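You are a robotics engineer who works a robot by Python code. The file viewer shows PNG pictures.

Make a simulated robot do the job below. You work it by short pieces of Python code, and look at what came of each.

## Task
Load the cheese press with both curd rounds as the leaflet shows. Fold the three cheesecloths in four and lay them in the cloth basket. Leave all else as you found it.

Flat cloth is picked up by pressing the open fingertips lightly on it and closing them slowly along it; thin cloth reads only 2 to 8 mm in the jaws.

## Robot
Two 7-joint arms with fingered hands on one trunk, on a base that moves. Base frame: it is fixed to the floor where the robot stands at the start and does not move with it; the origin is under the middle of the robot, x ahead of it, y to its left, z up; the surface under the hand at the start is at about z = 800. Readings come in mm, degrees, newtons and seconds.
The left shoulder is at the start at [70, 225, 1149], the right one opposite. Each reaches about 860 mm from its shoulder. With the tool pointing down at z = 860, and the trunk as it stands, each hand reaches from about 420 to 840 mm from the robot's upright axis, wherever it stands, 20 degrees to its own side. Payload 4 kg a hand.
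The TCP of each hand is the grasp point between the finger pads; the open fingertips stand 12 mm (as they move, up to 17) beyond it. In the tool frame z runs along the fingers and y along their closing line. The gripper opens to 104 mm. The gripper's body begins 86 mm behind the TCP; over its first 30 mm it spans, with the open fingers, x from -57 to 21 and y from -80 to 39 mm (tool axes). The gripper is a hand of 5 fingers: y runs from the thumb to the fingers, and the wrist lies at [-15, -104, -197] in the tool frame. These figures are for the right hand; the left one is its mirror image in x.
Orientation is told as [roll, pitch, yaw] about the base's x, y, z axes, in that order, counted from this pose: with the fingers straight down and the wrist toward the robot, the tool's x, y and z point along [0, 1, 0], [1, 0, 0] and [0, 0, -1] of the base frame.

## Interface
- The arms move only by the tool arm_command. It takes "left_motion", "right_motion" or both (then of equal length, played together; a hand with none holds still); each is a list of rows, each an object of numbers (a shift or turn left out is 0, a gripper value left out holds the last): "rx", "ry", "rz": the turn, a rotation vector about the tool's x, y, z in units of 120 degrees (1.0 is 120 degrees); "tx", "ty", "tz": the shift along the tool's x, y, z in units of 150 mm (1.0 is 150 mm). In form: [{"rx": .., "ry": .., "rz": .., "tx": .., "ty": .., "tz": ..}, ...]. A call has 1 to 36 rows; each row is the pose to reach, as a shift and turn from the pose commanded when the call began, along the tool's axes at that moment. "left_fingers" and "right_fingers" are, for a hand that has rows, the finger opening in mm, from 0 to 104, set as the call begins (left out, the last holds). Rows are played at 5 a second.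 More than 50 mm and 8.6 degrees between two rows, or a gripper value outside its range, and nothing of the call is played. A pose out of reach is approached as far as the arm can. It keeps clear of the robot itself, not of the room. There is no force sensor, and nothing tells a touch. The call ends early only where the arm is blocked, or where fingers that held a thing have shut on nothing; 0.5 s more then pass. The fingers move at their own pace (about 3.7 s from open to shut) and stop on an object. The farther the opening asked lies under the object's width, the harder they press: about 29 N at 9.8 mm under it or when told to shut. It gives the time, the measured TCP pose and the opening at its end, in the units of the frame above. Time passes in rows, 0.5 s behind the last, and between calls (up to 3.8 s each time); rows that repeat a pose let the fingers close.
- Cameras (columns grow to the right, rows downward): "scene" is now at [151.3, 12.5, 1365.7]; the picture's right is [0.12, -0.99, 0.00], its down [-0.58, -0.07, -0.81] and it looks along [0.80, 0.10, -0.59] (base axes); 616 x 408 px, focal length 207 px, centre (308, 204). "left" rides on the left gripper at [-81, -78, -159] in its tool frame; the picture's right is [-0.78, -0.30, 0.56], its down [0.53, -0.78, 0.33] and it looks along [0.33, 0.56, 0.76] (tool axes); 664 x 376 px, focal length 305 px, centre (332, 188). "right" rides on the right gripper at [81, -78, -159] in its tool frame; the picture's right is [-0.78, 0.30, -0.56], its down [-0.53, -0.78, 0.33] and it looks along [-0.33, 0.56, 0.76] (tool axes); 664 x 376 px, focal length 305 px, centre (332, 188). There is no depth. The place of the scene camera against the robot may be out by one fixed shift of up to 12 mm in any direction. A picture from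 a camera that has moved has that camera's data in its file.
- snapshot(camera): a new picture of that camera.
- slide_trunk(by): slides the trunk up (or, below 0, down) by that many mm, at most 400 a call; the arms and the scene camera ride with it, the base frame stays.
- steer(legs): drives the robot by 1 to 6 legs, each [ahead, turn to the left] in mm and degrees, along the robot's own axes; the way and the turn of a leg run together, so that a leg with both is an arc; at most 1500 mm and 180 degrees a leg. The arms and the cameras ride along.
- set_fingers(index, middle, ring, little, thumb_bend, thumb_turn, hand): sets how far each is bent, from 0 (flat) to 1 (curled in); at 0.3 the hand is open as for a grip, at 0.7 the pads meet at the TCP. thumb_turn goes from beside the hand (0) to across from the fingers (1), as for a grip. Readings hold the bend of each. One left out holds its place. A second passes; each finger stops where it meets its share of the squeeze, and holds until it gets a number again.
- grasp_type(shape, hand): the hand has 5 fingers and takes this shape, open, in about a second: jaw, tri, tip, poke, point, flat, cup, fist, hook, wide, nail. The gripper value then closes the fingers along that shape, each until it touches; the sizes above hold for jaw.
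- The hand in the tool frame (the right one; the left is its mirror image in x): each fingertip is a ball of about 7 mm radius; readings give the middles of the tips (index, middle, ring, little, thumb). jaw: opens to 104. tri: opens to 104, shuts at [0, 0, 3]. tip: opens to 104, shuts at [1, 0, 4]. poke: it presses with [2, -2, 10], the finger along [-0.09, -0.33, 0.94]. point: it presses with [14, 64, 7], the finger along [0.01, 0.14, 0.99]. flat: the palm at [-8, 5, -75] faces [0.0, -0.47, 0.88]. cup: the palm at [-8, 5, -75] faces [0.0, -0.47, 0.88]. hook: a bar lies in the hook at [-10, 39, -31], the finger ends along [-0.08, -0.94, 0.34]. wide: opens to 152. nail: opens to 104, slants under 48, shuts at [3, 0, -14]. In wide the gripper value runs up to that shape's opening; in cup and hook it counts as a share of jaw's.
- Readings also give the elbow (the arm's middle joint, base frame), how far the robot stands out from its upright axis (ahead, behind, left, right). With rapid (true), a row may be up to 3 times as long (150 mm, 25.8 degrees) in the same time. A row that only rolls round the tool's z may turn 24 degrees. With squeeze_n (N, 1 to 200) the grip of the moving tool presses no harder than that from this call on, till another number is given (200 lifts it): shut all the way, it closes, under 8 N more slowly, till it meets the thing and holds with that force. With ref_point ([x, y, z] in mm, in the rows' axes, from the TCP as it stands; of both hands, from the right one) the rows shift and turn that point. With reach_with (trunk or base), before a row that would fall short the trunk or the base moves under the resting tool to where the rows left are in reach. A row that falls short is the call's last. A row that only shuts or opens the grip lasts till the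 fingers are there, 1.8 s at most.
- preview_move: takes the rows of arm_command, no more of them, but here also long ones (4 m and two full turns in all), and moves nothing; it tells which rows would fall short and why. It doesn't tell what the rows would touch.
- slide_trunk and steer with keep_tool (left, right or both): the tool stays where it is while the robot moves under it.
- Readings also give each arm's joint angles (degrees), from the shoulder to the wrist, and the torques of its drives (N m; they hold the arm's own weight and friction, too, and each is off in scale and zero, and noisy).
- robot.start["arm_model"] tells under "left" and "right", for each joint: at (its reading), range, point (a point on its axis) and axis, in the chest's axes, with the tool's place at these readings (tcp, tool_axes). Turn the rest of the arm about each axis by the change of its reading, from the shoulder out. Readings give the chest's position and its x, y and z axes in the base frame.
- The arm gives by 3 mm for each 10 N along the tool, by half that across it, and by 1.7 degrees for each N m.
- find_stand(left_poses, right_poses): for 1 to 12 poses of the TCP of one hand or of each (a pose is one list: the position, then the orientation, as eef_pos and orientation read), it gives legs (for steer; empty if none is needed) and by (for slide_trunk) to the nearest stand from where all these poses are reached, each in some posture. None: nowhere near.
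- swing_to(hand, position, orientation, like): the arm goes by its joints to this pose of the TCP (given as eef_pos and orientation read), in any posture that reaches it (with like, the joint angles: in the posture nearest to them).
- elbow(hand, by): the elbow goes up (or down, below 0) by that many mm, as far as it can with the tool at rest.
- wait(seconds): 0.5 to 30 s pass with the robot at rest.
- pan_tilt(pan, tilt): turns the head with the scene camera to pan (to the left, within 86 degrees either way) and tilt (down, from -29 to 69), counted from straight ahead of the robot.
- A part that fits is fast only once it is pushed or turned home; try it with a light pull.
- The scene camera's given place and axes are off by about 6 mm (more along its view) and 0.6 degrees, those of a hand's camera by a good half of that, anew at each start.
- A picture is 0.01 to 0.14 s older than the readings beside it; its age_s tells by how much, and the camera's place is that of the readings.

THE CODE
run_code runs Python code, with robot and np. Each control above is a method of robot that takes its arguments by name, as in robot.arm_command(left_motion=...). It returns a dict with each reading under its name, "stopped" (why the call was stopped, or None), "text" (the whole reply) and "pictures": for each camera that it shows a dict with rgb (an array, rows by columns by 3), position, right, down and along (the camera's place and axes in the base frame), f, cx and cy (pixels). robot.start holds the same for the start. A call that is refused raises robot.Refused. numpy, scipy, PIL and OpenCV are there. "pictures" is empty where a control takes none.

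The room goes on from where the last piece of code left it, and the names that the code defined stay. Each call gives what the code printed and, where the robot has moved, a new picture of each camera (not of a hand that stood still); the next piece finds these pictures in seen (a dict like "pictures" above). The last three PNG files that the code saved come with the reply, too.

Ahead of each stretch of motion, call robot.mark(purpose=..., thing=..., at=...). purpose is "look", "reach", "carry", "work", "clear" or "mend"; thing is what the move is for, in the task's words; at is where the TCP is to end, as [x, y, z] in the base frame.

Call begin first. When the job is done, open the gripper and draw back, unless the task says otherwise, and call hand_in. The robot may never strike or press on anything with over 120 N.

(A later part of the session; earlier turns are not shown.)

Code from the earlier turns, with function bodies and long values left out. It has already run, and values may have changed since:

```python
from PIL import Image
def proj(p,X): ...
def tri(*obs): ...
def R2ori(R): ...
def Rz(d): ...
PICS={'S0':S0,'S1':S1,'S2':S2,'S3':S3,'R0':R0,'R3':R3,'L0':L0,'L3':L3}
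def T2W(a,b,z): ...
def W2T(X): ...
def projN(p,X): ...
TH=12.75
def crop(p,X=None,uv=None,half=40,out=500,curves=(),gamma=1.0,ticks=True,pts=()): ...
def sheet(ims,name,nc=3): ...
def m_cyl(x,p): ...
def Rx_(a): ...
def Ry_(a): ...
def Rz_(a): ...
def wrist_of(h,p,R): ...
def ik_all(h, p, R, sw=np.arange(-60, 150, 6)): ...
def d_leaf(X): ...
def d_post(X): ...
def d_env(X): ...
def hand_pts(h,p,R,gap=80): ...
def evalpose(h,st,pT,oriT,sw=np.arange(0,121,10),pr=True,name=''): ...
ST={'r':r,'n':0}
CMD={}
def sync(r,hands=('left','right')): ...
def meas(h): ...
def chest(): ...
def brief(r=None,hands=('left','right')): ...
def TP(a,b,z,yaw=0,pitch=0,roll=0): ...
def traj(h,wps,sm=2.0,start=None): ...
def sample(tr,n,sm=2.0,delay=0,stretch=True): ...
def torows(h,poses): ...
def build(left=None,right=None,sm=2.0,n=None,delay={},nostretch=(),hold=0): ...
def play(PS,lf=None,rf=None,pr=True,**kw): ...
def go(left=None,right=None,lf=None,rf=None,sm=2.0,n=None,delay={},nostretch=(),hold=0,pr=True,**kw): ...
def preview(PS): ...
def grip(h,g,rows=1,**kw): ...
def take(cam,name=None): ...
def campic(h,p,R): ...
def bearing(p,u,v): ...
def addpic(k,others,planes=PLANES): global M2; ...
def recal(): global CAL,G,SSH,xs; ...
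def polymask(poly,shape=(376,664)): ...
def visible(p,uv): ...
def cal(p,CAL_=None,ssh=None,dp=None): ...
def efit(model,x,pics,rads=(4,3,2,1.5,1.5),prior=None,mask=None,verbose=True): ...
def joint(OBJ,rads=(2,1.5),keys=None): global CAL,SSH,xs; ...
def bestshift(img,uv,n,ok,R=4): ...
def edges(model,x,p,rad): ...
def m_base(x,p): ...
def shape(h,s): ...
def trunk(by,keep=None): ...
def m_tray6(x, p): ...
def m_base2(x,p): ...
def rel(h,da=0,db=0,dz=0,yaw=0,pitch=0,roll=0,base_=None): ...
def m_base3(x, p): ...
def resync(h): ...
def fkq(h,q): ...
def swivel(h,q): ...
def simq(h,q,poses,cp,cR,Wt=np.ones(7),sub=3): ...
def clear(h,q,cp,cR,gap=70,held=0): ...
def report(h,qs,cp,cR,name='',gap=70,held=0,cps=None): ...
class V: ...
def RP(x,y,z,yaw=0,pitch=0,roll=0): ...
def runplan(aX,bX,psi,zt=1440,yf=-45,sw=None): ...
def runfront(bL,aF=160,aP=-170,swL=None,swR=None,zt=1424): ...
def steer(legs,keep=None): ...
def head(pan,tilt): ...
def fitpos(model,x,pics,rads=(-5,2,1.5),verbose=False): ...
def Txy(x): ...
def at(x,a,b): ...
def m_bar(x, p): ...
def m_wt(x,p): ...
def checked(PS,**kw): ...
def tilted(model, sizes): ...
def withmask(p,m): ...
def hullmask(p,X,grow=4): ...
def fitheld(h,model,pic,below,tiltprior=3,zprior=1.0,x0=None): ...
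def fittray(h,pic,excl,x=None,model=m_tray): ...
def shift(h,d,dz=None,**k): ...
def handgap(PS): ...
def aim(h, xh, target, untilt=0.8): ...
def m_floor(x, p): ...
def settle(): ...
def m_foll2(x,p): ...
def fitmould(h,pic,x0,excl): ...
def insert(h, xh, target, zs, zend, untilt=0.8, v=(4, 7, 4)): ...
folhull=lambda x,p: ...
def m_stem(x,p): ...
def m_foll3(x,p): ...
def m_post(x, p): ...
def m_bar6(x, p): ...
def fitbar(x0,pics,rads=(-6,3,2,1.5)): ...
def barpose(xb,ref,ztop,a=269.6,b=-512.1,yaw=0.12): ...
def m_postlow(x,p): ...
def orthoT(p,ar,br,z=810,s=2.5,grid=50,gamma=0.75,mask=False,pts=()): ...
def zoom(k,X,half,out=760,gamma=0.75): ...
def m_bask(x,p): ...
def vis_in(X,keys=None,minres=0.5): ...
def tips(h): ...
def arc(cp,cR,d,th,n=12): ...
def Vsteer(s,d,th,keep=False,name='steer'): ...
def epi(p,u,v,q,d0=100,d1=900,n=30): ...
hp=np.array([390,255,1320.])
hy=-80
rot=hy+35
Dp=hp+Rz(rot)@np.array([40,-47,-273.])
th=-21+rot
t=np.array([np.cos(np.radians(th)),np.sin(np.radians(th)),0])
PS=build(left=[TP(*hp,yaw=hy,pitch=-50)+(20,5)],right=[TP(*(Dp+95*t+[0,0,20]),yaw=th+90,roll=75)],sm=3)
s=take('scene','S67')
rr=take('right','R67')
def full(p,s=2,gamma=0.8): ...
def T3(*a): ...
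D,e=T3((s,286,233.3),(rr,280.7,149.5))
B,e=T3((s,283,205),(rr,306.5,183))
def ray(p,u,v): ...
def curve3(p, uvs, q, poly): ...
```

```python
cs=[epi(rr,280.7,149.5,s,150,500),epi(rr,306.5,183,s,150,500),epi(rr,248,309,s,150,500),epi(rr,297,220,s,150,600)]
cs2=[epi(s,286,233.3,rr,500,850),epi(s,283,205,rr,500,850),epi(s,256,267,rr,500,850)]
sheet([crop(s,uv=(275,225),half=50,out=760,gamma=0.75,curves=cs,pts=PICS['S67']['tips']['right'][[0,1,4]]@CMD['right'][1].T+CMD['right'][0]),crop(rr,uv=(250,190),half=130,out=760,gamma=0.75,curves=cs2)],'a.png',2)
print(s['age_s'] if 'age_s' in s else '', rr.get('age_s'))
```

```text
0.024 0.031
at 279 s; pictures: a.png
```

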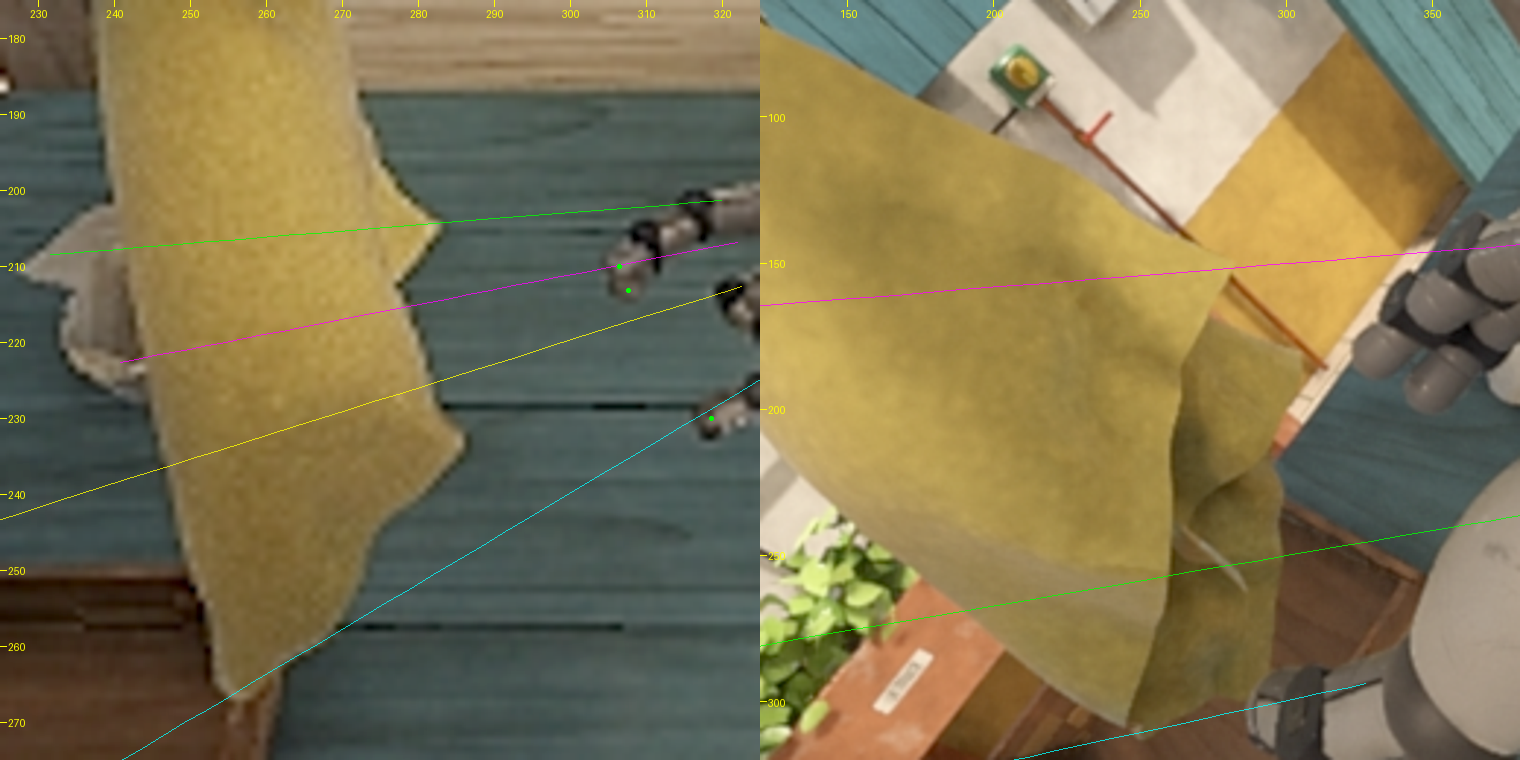

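```python
D,e=T3((s,283,204.5),(rr,280.7,149.5)); print('D',D.round(1),e,np.linalg.norm(D-W2T(CMD['left'][0])))
e1=curve3(rr,[(262,141),(250,134)],s,[(283,204.5),(278,200),(274,195.5),(272,190)])
e2=curve3(rr,[(276,161),(272,170)],s,[(283,204.5),(280,209),(277,212.7)])
X,e=T3((s,286,233.3),(rr,260,256)); print('bulge',X.round(1),e)
X,e=T3((s,256,267),(rr,250,311)); print('low',X.round(1),e,np.linalg.norm(X-W2T(CMD['left'][0])))
o,d=ray(rr,306.5,183)
for tt in range(260,420,20): X=o+d*tt; print(tt,np.round(W2T(X)),np.round(proj(s,X)),round(np.linalg.norm(X-CMD['left'][0])))
for uv in [(264,187),(260,205),(261,230)]:
    o,d=ray(rr,*uv); print(uv,[np.round(W2T(o+d*tt)).tolist() for tt in (220,240,260,280)])
print(W2T(np.array(rr['position'])))
```

```text
D [ 470.3  205.9 1090.6] 0.2 247.97033670678695
(262, 141) [ 466.2  213.4 1106.3] 0.04
(250, 134) [ 464.8  219.2 1116.8] 0.07
(276, 161) [ 461.2  212.1 1085. ] 0.06
(272, 170) [ 453.7  218.8 1080. ] 0.04
bulge [ 385.3  193.1 1049.4] 0.5
low [318.7 290.4 960.8] 0.2 367.8893868098222
260 [ 457.  177. 1065.] [292. 213.] 275
280 [ 461.  194. 1056.] [287. 214.] 280
300 [ 465.  211. 1047.] [282. 215.] 287
320 [ 470.  228. 1038.] [278. 216.] 295
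340 [ 474.  246. 1028.] [273. 216.] 304
360 [ 478.  263. 1019.] [269. 217.] 313
380 [ 482.  280. 1010.] [265. 218.] 324
400 [ 486.  297. 1001.] [260. 219.] 336
(264, 187) [[429.0, 154.0, 1102.0], [431.0, 173.0, 1095.0], [433.0, 191.0, 1087.0], [436.0, 210.0, 1080.0]]
(260, 205) [[417.0, 153.0, 1097.0], [418.0, 171.0, 1089.0], [420.0, 190.0, 1081.0], [421.0, 208.0, 1073.0]]
(261, 230) [[404.0, 149.0, 1086.0], [404.0, 167.0, 1077.0], [404.0, 185.0, 1068.0], [404.0, 203.0, 1059.0]]
[ 402.97  -47.95 1184.59]
at 279 s; pictures: none, as the robot has not moved
```

```python
def unit(v): v=np.array(v,float); return v/np.linalg.norm(v)
E1=unit(e1[-1]-D); E2=unit(e2[-1]-D)
Rg=TP(0,0,0,yaw=32,pitch=4,roll=66)[1]; zT=W2T(Rg[:,2]); 
g=D+17*E1+17*E2-3.5*zT; print(g.round(1),zT.round(2))
robot.mark(purpose='reach',thing='corner of the yellow cheesecloth',at=list(map(float,T2W(*g))))
pre=g-50*unit(zT+unit(E1+E2))
PS=build(right=[(T2W(*pre),Rg,35),(T2W(*g),Rg,16)])
checked(PS,rf=42)
s=take('scene','S68'); rr=take('right','R68')
sheet([crop(s,X=T2W(*g),half=30,out=760,gamma=0.75),crop(rr,uv=(310,225),half=95,out=760,gamma=0.75,pts=[T2W(*D)])],'a.png',2)
```

```text
[ 457.   220.2 1099.3] [-0.51  0.76 -0.41]
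right(9)     arm leaf 99 post 167 | hand leaf 98 post 251 wall 395 | marg 34 J2 | L 556-608 | sw 58..59 end 59 [ 59  12 -63  52 120 -51   1]
t 281.4 chest [-169.6, 90.0, 1369.4] hd 12.60
right T [ 457.1  219.5 1099.5] oriT [66.1  4.1 31.9] err [ 0.1 -0.6  0.2] gap 42.4 q [ 59  12 -64  53 121 -50   1] elbT [ 207 -153 1209]
at 281 s; pictures: scene, right, a.png
```

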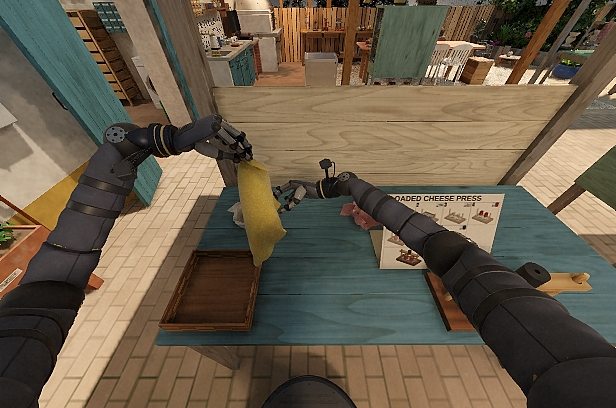

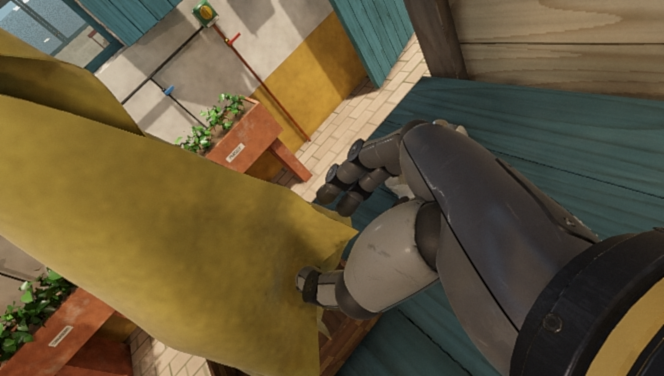

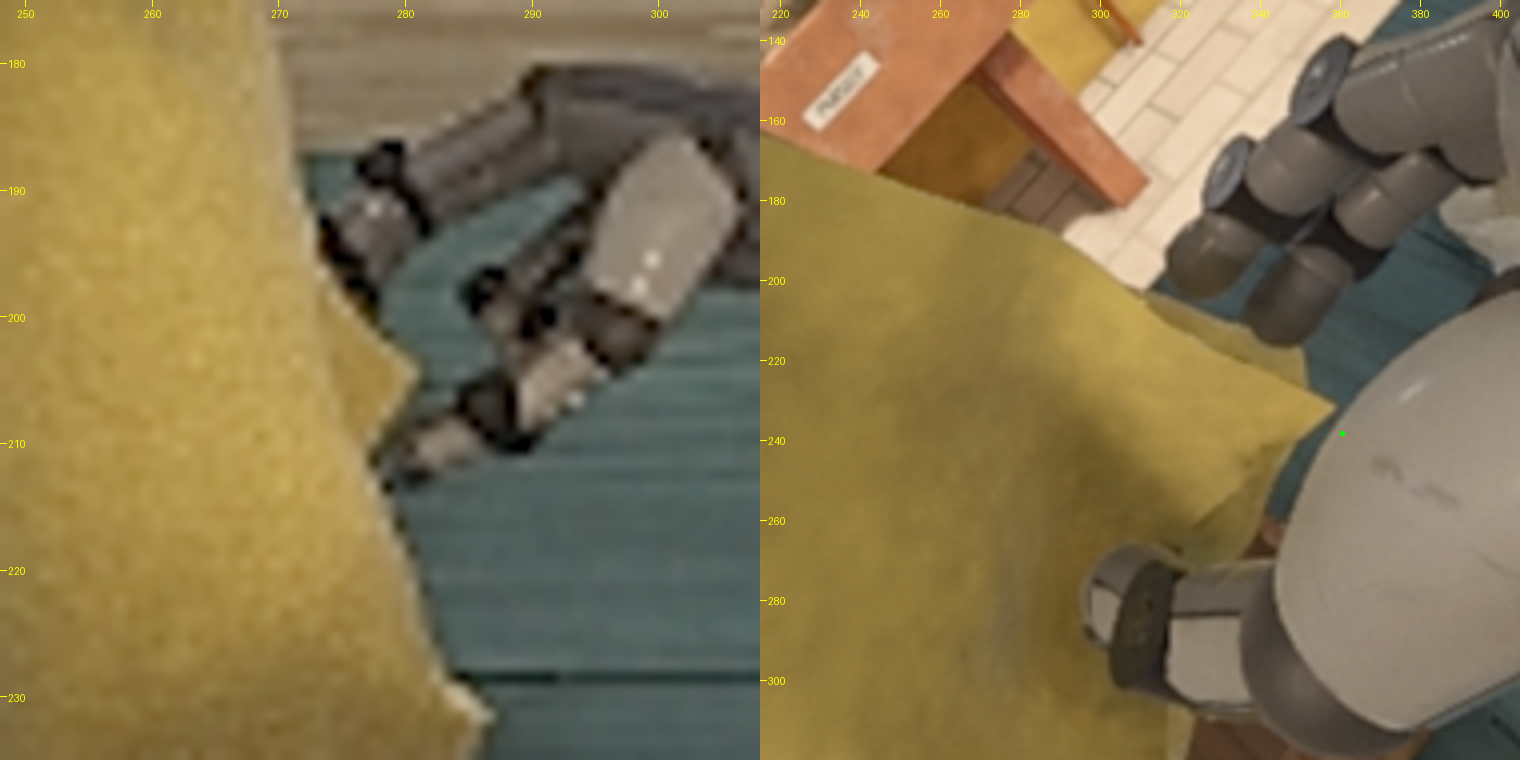

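```python
D2,e=T3((s,281.2,204.3),(rr,359,232)); p,R=meas('right'); print(D2.round(1),e,'tool',np.round(R.T@(T2W(*D2)-p),1))
grip('right',0,rows=3,squeeze_n=15)
print(ST['r']['right_fingertips'],ST['r']['right_bend'])
s=take('scene','S69'); rr=take('right','R69')
sheet([crop(s,X=T2W(*g),half=30,out=760,gamma=0.75),crop(rr,uv=(310,225),half=95,out=760,gamma=0.75)],'a.png',2)
```

```text
[ 473.   212.1 1087.8] 0.3 tool [-16.   10.4  -9. ]
t 284.8 chest [-169.6, 90.2, 1369.4] hd 12.60
right T [ 457.3  220.  1099.4] oriT [66.2  4.1 31.9] err [ 0.3 -0.2  0.1] gap 0.0 q [ 59  12 -64  52 121 -50   1] elbT [ 207 -153 1209]
[[7.4, 0.2, 3.7], [-13.5, 0.8, 3.1], [-25.4, -7.3, -63.7], [-35.8, -6.9, -68.9], [-3.3, -1.6, 2.3]] [0.71, 0.71, 1.0, 1.0, 0.7, 1.0]
at 285 s; pictures: scene, right, a.png
```

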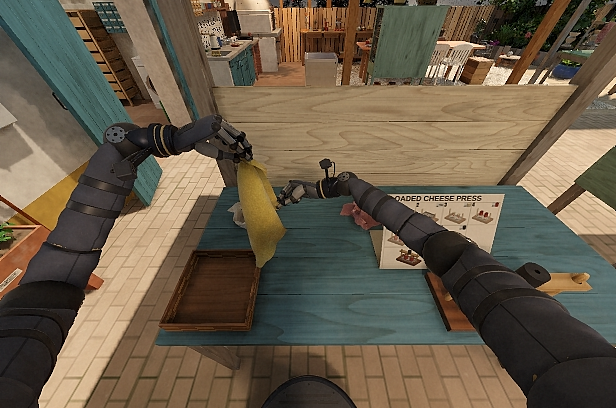

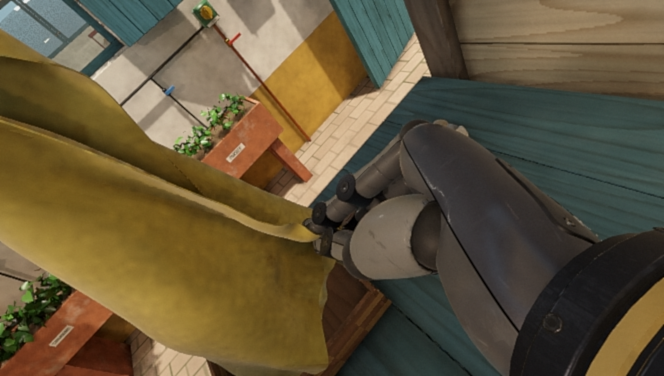

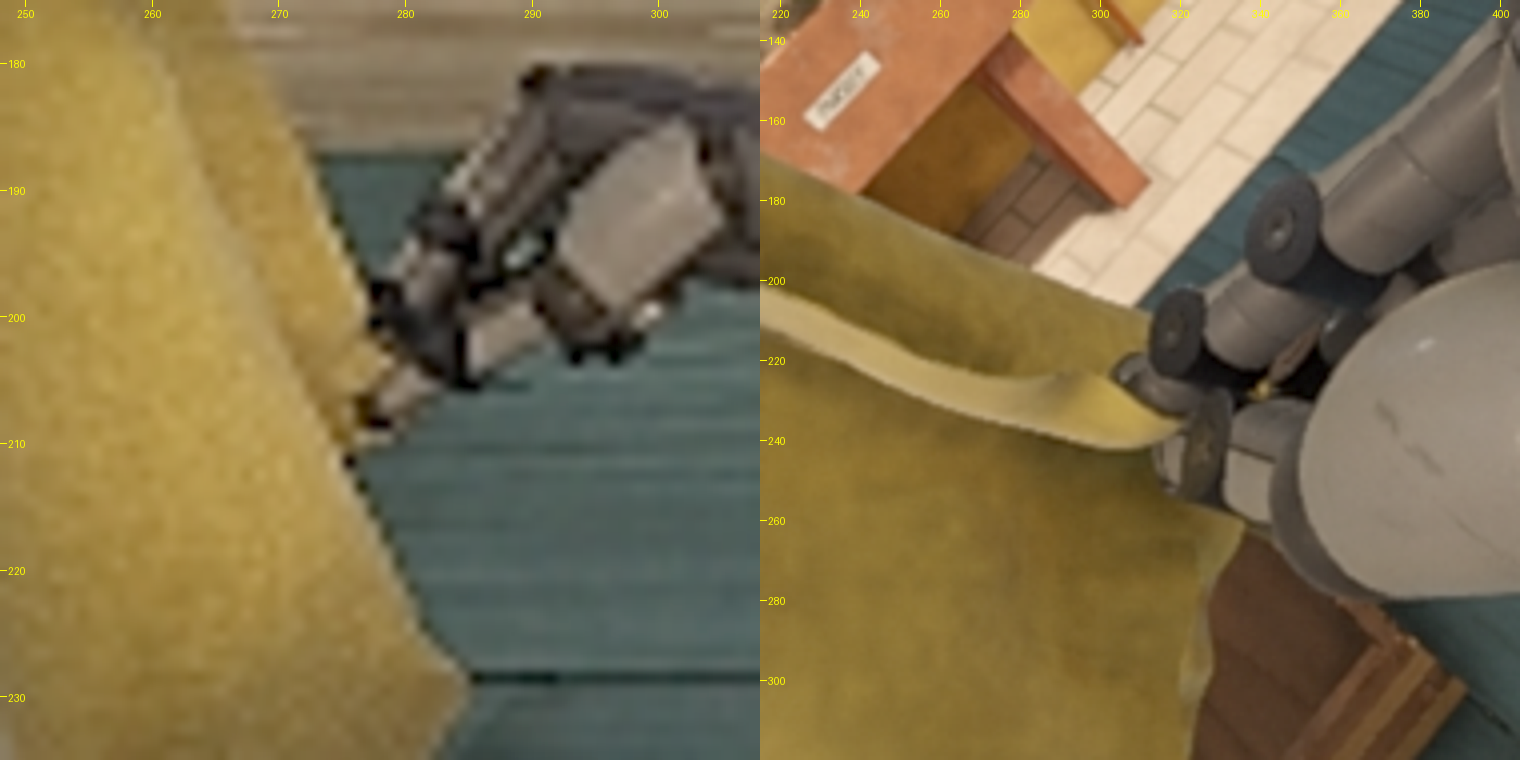

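```python
Rw=[TP(440,120,1190,yaw=22,pitch=-10,roll=40),TP(420,70,1275,yaw=10,pitch=-30,roll=5)]
Lw=[TP(410,325,1215,yaw=-45,pitch=-25,roll=-35),TP(420,260,1100,yaw=-25,pitch=-8,roll=-60),TP(425,150,1065,yaw=-15,pitch=0,roll=-75)]
PS=build(left=[w+(30,) for w in Lw],right=[w+(30,) for w in Rw],sm=3)
def span(PS):
    N=len(next(iter(PS.values()))); return np.array([np.linalg.norm((PS['left'][i][0] if 'left' in PS else CMD['left'][0])-(PS['right'][i][0] if 'right' in PS else CMD['right'][0])) for i in range(N)]).round()
print(span(PS),handgap(PS))
cp,cR=chest()
for h,v in PS.items(): report(h,simq(h,ST['r'][h+'_joint angles'],v,cp,cR,sub=2),cp,cR,h+'(%d)'%len(v))
```

```text
[227. 213. 195. 180. 176. 181. 186. 189. 189. 193. 199. 205. 208. 212.
 218. 223. 225.] 121.29951847177546
left(17)     arm leaf 502 post 677 | hand leaf 293 post 510 wall 455 | marg 41 J5 | L 459-523 | sw 43..57 end 50 [ 33  29 -42  78 116 -40   2]
right(17)    arm leaf 169 post 220 | hand leaf 168 post 384 wall 419 | marg 19 J4 | L 334-586 | sw 60..82 end 82 [ 85  40 -80 124  27 -75  79]
at 285 s; pictures: none, as the robot has not moved
```

```python
Lw[-1]=TP(425,150,1075,yaw=-15,pitch=0,roll=-75)
PS=build(left=[w+(30,) for w in Lw],right=[w+(30,) for w in Rw],sm=3)
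robot.mark(purpose='work',thing='yellow cheesecloth',at=list(map(float,T2W(420,70,1275))))
checked(PS)
print(ST['r']['right_fingertips'],ST['r']['left_fingertips'])
s=take('scene','S70'); crop(s,X=T2W(420,110,1120),half=75,out=900,gamma=0.75).save('a.png')
```

```text
left(17)     arm leaf 504 post 679 | hand leaf 294 post 511 wall 455 | marg 41 J5 | L 459-518 | sw 43..57 end 51 [ 33  30 -43  79 115 -39   4]
right(17)    arm leaf 169 post 220 | hand leaf 168 post 384 wall 419 | marg 19 J4 | L 334-586 | sw 60..82 end 82 [ 85  40 -80 124  27 -75  79]
t 289.2 chest [-169.5, 89.8, 1368.4] hd 12.60
left T [ 424.5  149.1 1075.5] oriT [-75.2   0.  -15.2] err [-0.5 -0.9  0.5] gap 0.0 q [ 33  30 -43  80 115 -39   4] elbT [  97  503 1131]
right T [ 420.6   69.5 1274.9] oriT [  5. -30.  10.] err [ 0.6 -0.5 -0.1] gap 0.0 q [ 87  40 -82 124  28 -74  80] elbT [ 188 -298 1357]
[[9.9, 0.9, 3.6], [-13.5, 1.4, 4.1], [-25.8, -3.4, -65.8], [-37.3, -5.6, -70.5], [-2.4, -0.3, 2.2]] [[-7.1, -1.3, 2.7], [8.8, -1.2, 3.6], [25.1, -4.6, -66.3], [37.4, -5.3, -70.4], [-0.6, -10.7, 3.5]]
at 289 s; pictures: scene, right, left, a.png
```

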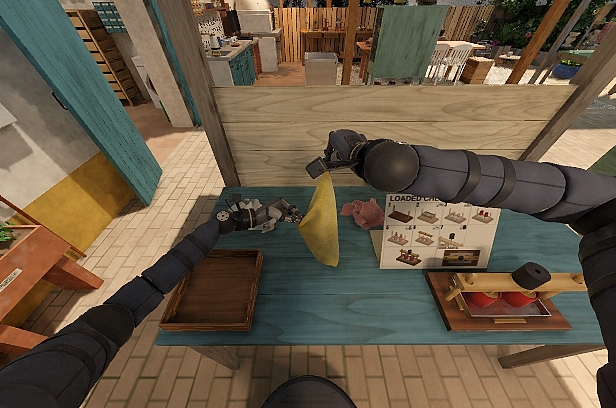

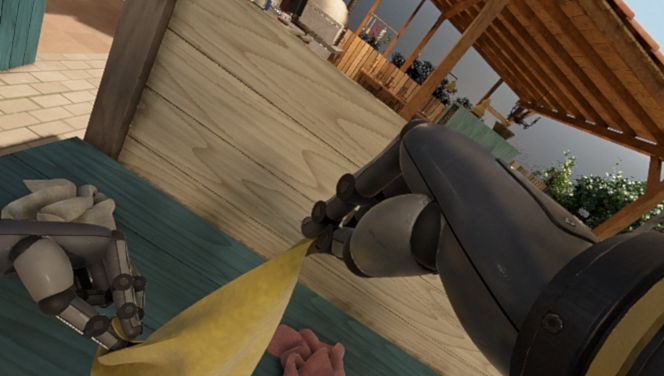

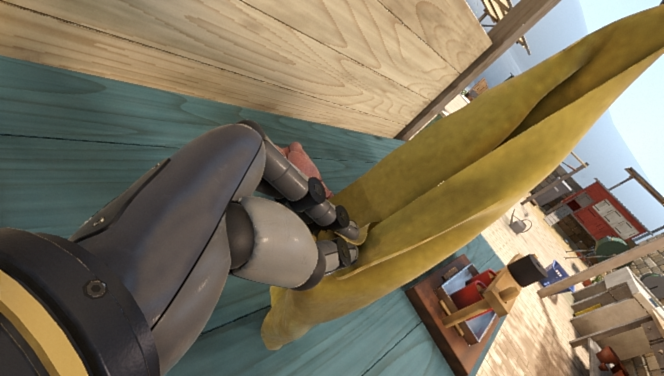

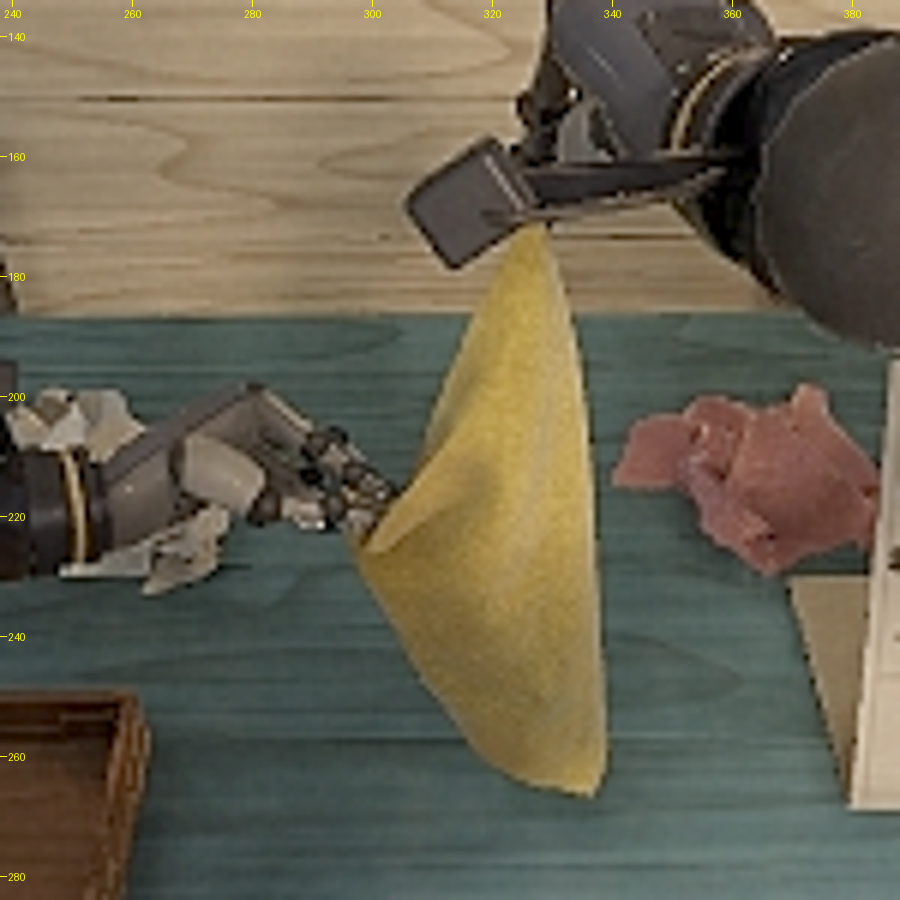

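```python
robot.mark(purpose='reach',thing='second corner of the yellow cheesecloth',at=list(map(float,T2W(425,140,1000))))
PS=build(left=[TP(415,240,1030,yaw=-15,roll=-72)+(22,)],delay={'left':4})
checked(PS,lf=50)
```

```text
left(11)     arm leaf 504 post 679 | hand leaf 294 post 511 wall 461 | marg 42 J5 | L 517-536 | sw 51..54 end 54 [ 28  35 -36  73 121 -49  -9]
t 293.1 chest [-169.6, 90.1, 1370.9] hd 12.59
left T [ 414.5  240.6 1030.1] oriT [-72.1   0.1 -15. ] err [-0.5  0.6  0.1] gap 50.2 q [ 28  35 -36  73 122 -49  -9] elbT [  68  530 1134]
at 293 s; pictures: scene, left
```

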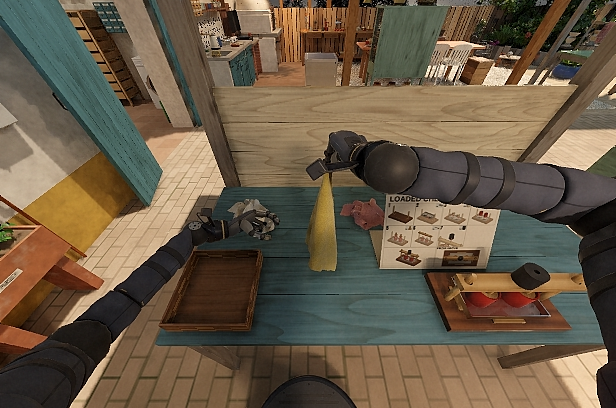

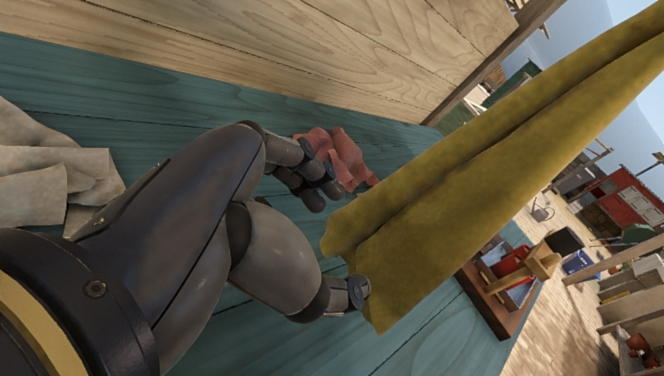

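```python
s=take('scene','S71'); l=take('left','L71'); rr=take('right','R71')
crop(s,X=T2W(420,110,1080),half=65,out=900,gamma=0.75).save('a.png'); full(l).save('b.png'); full(rr).save('c.png')
```

```text
at 295 s; pictures: a.png, b.png, c.png
```

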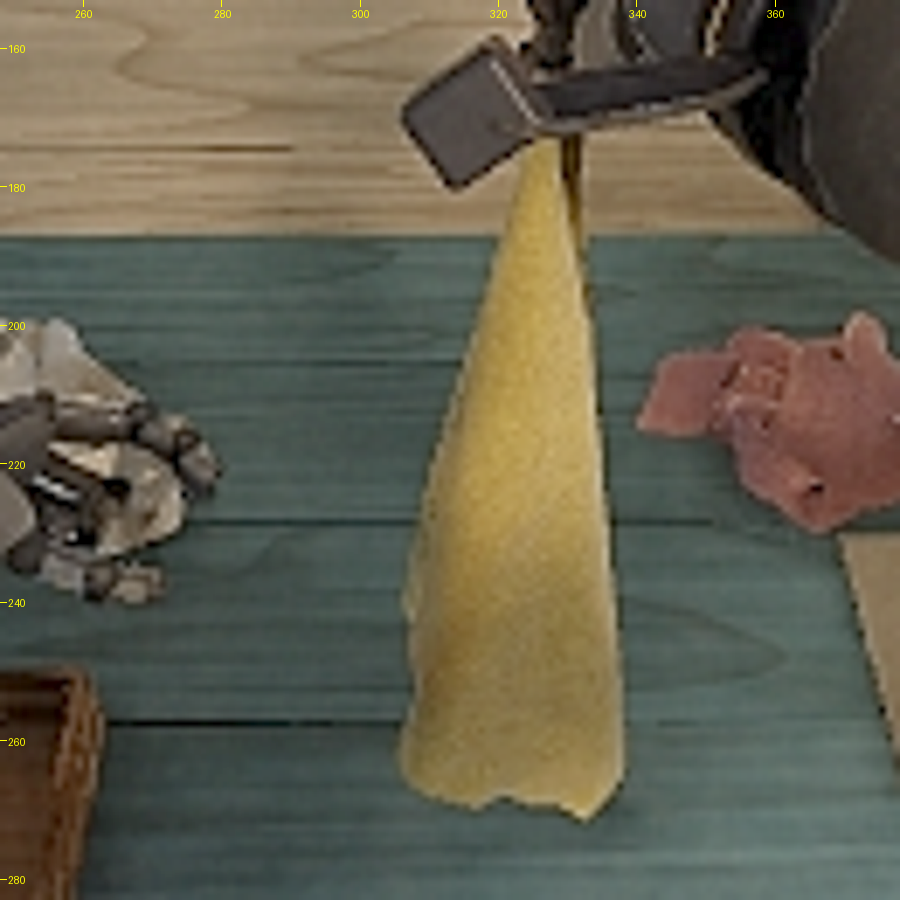

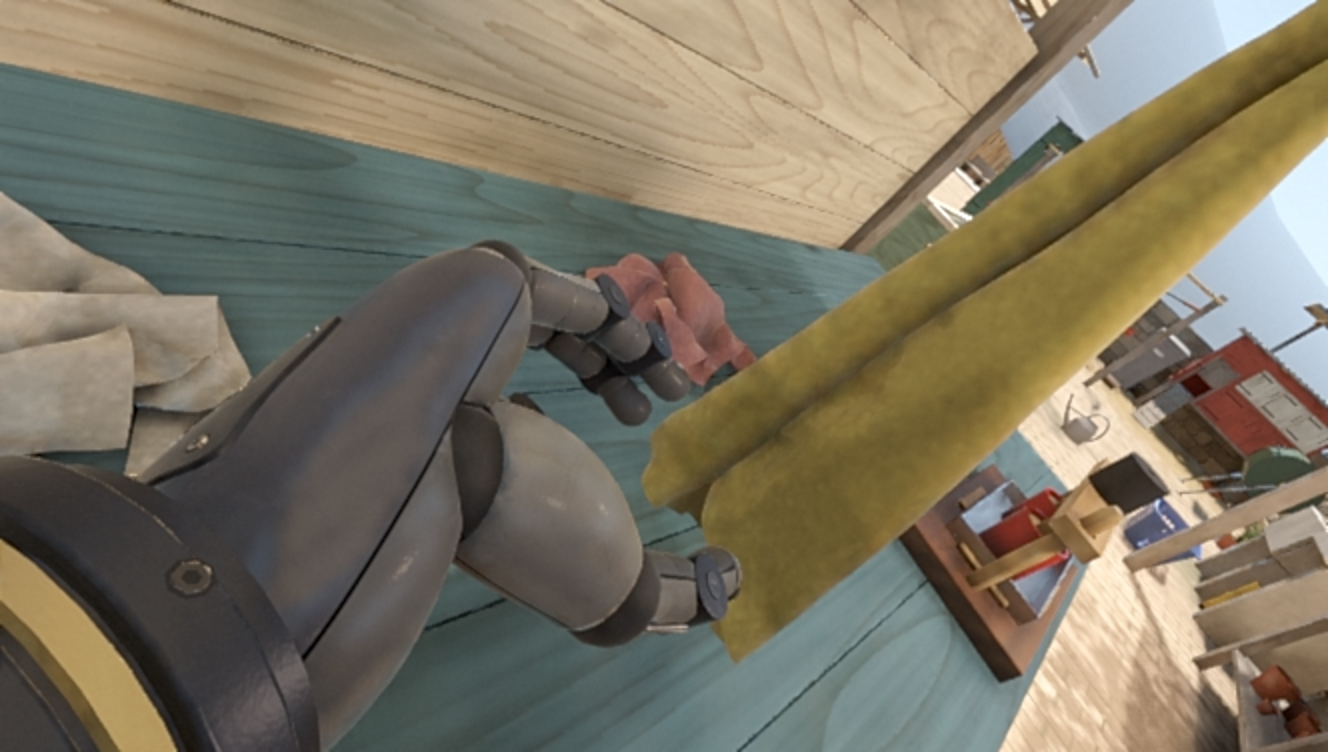

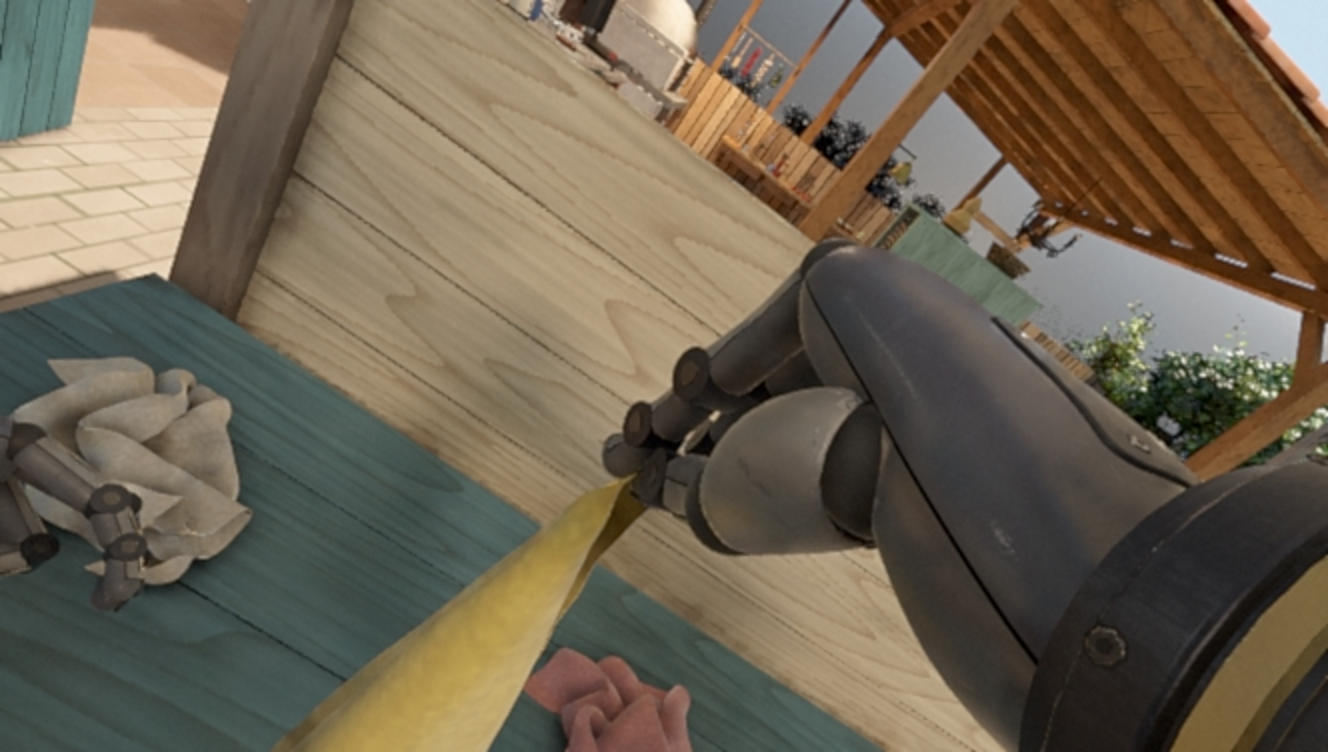

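```python
Cc,e=T3((s,332.5,271.5),(l,368,331)); print('C',Cc.round(1),e,np.linalg.norm(Cc-W2T(CMD['right'][0])))
cs=[epi(l,*uv,s,150,600) for uv in [(368,331),(357,315),(400,307),(450,270),(352,258),(325,235)]]
sheet([crop(s,uv=(322,245),half=35,out=760,gamma=0.75,curves=cs),crop(l,uv=(400,260),half=95,out=760,gamma=0.7)],'a.png',2)
print(W2T(np.array(l['position'])))
```

```text
C [354.3  40.1 835.7] 9.9 445.2341085942888
[ 369.22  385.1  1154.41]
at 295 s; pictures: a.png
```

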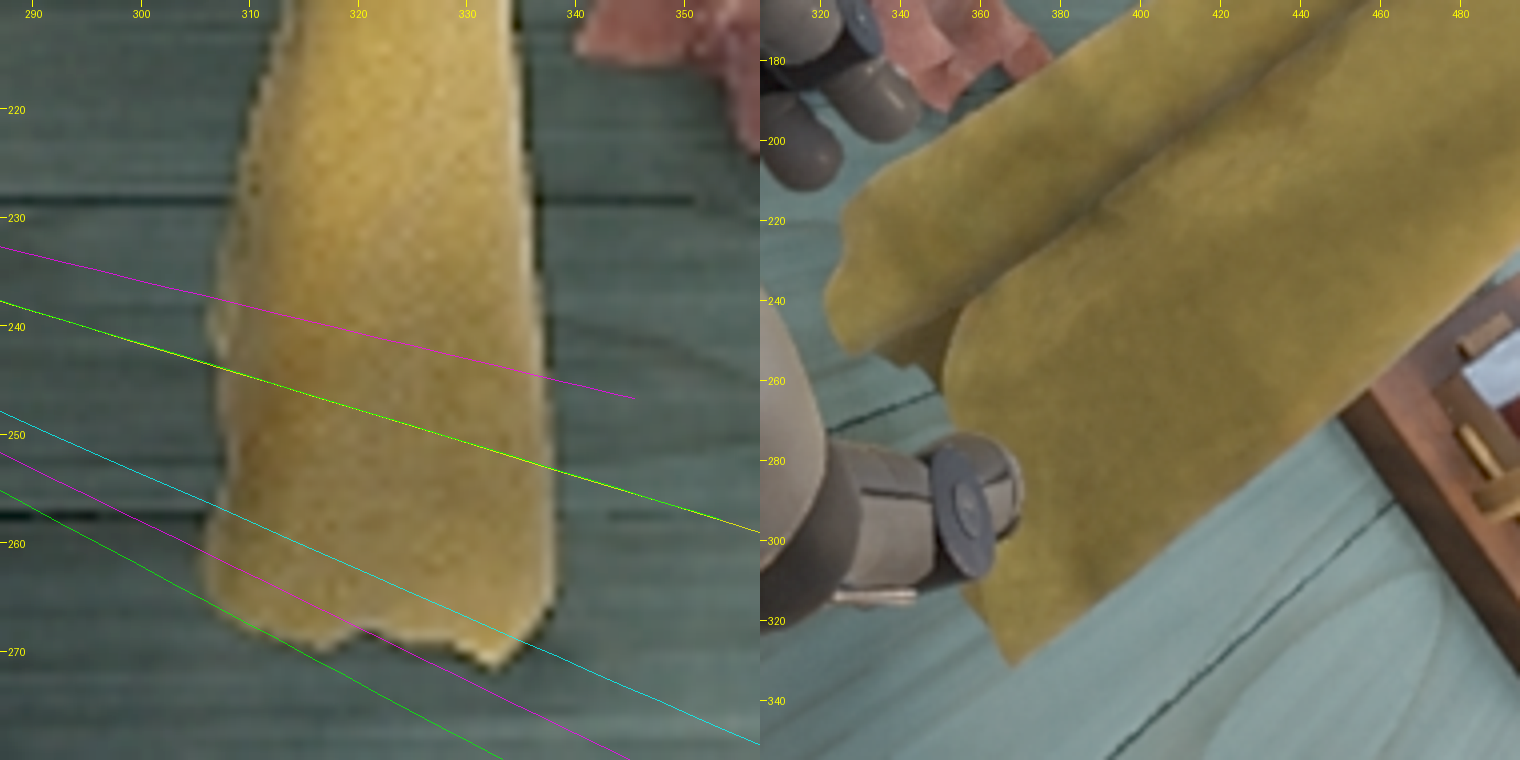

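```python
PR=W2T(CMD['right'][0])
for a,b in [((314.5,270),(368,331)),((332.5,271.5),(394,312)),((337.5,265),(412,299)),((306,262),(359,317)),((307,244),(352,258)),((306.5,238),(322,240))]:
    X,e=T3((s,*a),(l,*b)); print(a,b,X.round(1),e,round(np.linalg.norm(X-PR)))
# along the left picture's near outline
o,d=ray(s,332.5,271.5)
for tt in range(600,860,30): X=o+d*tt; print(np.round(W2T(X)),np.round(proj(l,X)),round(np.linalg.norm(W2T(X)-PR)))
sheet([crop(rr,uv=(250,290),half=86,out=760,gamma=0.7),crop(l,uv=(560,100),half=100,out=760,gamma=0.7)],'a.png',2)
```

```text
(314.5, 270) (368, 331) [348.5 102.3 883.5] 0.1 399
(332.5, 271.5) (394, 312) [347.4  37.4 878.1] 1.6 405
(337.5, 265) (412, 299) [352.9  23.2 906.8] 1.5 377
(306, 262) (359, 317) [366.1 131.9 909.5] 0.8 375
(307, 244) (352, 258) [420.6 128.6 939.2] 0.4 341
(306.5, 238) (322, 240) [459.5 131.5 917.7] 1.7 365
[ 266.   57. 1035.] [554. 342.] 286
[ 279.   54. 1009.] [517. 336.] 302
[293.  51. 982.] [485. 330.] 320
[306.  48. 955.] [458. 326.] 340
[320.  44. 929.] [433. 322.] 361
[333.  41. 902.] [412. 318.] 384
[347.  38. 876.] [393. 315.] 407
[360.  35. 849.] [375. 312.] 432
[374.  32. 822.] [360. 310.] 457
at 295 s; pictures: a.png
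```

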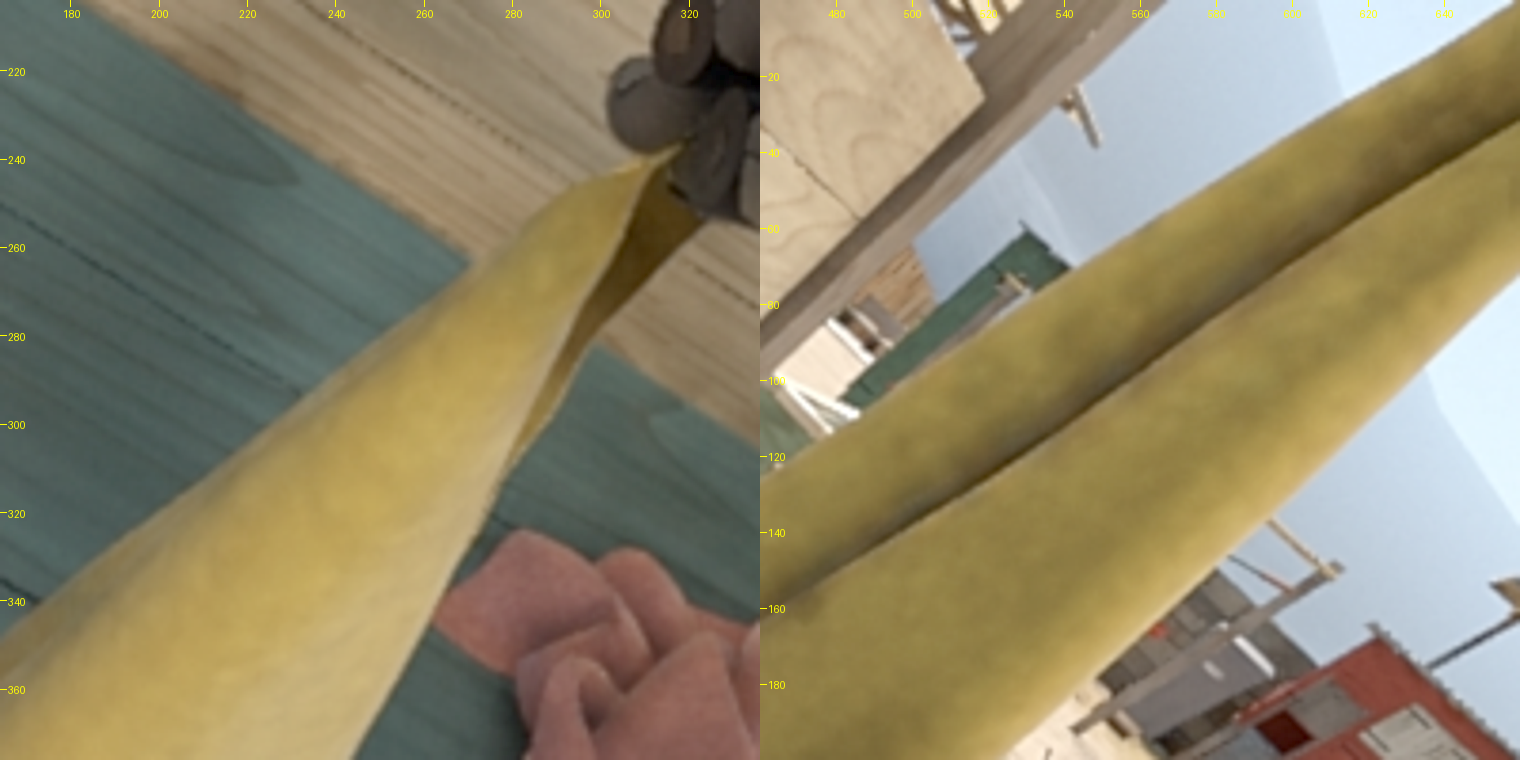

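```python
for tg in [TP(440,20,1275,yaw=-70,pitch=-30,roll=0),TP(460,20,1275,yaw=-45,pitch=-30,roll=-25),TP(460,40,1275,yaw=-90,pitch=-20,roll=0),TP(460,40,1275,yaw=-20,pitch=-40,roll=-45),TP(420,70,1275,yaw=100,pitch=-30),TP(400,70,1275,yaw=140,pitch=-10),TP(460,40,1275,yaw=-110,pitch=-10,roll=20)]:
    v=V('right'); v.go([tg],str(np.round(R2ori(Rz(-TH)@tg[1]))))
    _,_,S_,E_,W_,_,_=fkq('right',v.q); print('      elbow',np.round(W2T(v.cp+v.cR@E_)),'wrist',np.round(W2T(v.cp+v.cR@W_)))
print(ST['r'].get("right joints allow a turn about the tool's z of"))
```

```text
[  0. -30. -70.] (13) arm leaf 364 post 313 | hand leaf 277 post 456 wall 459 | marg -26 J6 | L 334-526 | sw 82..85 end 82 [  88    3  -83   77   25 -141  109]
      elbow [ 254.  -97. 1360.] wrist [ 361.  193. 1394.]
[-25. -30. -45.] (12) arm leaf 385 post 314 | hand leaf 271 post 478 wall 452 | marg -16 J6 | L 335-545 | sw 84..94 end 94 [  93    1  -93   71   31 -132   87]
      elbow [ 254.  -85. 1389.] wrist [ 380.  199. 1383.]
[  0. -20. -90.] (16) arm leaf 366 post 313 | hand leaf 276 post 470 wall 384 | marg -24 J6 | L 335-606 | sw 77..84 end 77 [  90   -9  -76   45   31 -139  116]
      elbow [ 247.  -28. 1376.] wrist [ 445.  206. 1425.]
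[-45. -40. -20.] (12) arm leaf 387 post 315 | hand leaf 291 post 480 wall 454 | marg -14 J6 | L 335-526 | sw 85..103 end 103 [  94   -2 -104   77   21 -130   76]
      elbow [ 253.  -70. 1388.] wrist [ 338.  221. 1323.]
[  0. -30. 100.] (14) arm leaf 296 post 291 | hand leaf 287 post 417 wall 442 | marg 19 J4 | L 334-544 | sw 73..93 end 73 [ 82  34 -71  71 140 -73 -69]
      elbow [ 205. -270. 1336.] wrist [ 468. -114. 1394.]
[  0. -10. 140.] (19) arm leaf 344 post 314 | hand leaf 295 post 443 wall 395 | marg 5 J6 | L 334-603 | sw 78..90 end 79 [  93   13  -78   47  132 -110  -93]
      elbow [ 249. -157. 1394.] wrist [ 515.   -7. 1451.]
[  20.  -10. -110.] (17) arm leaf 347 post 310 | hand leaf 276 post 462 wall 407 | marg -28 J6 | L 334-587 | sw 61..84 end 61 [  84   -7  -63   54   20 -143  141]
      elbow [ 248.  -42. 1344.] wrist [ 429.  194. 1434.]
None
at 295 s; pictures: none, as the robot has not moved
```

```python
robot.mark(purpose='work',thing='yellow cheesecloth',at=list(map(float,T2W(410,70,1275))))
PS=build(right=[TP(410,70,1275,yaw=120,pitch=-22)+(30,7.5)],sm=3)
print(handgap(PS)); checked(PS)
```

```text
256.650591458764
right(18)    arm leaf 314 post 305 | hand leaf 290 post 430 wall 401 | marg 19 J4 | L 334-587 | sw 74..91 end 74 [ 87  22 -73  55 138 -95 -80]
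t 298.9 chest [-169.6, 90.2, 1369.8] hd 12.59
right T [ 409.7   70.1 1275.3] oriT [  0.1 -22.1 119.7] err [-0.3  0.1  0.3] gap 0.0 q [ 88  22 -74  55 138 -95 -80] elbT [ 236 -209 1362]
at 299 s; pictures: scene, right
```

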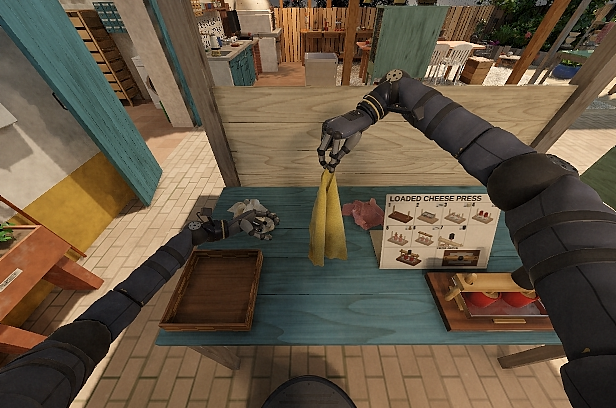

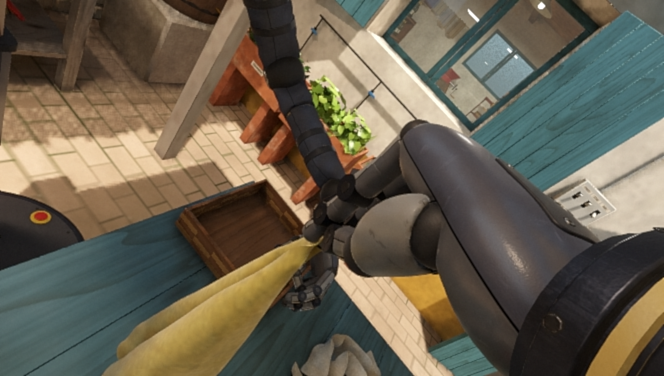

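```python
s=take('scene','S72'); l=take('left','L72'); rr=take('right','R72')
crop(s,X=T2W(410,90,1060),half=60,out=900,gamma=0.75).save('a.png'); full(l).save('b.png'); full(rr).save('c.png'); print(ST['r']['right_fingertips'])
```

```text
[[7.9, -0.5, 3.3], [-13.1, 1.7, 4.3], [-25.8, -3.4, -65.8], [-37.3, -5.6, -70.5], [-2.6, 0.1, 1.8]]
at 300 s; pictures: a.png, b.png, c.png
```

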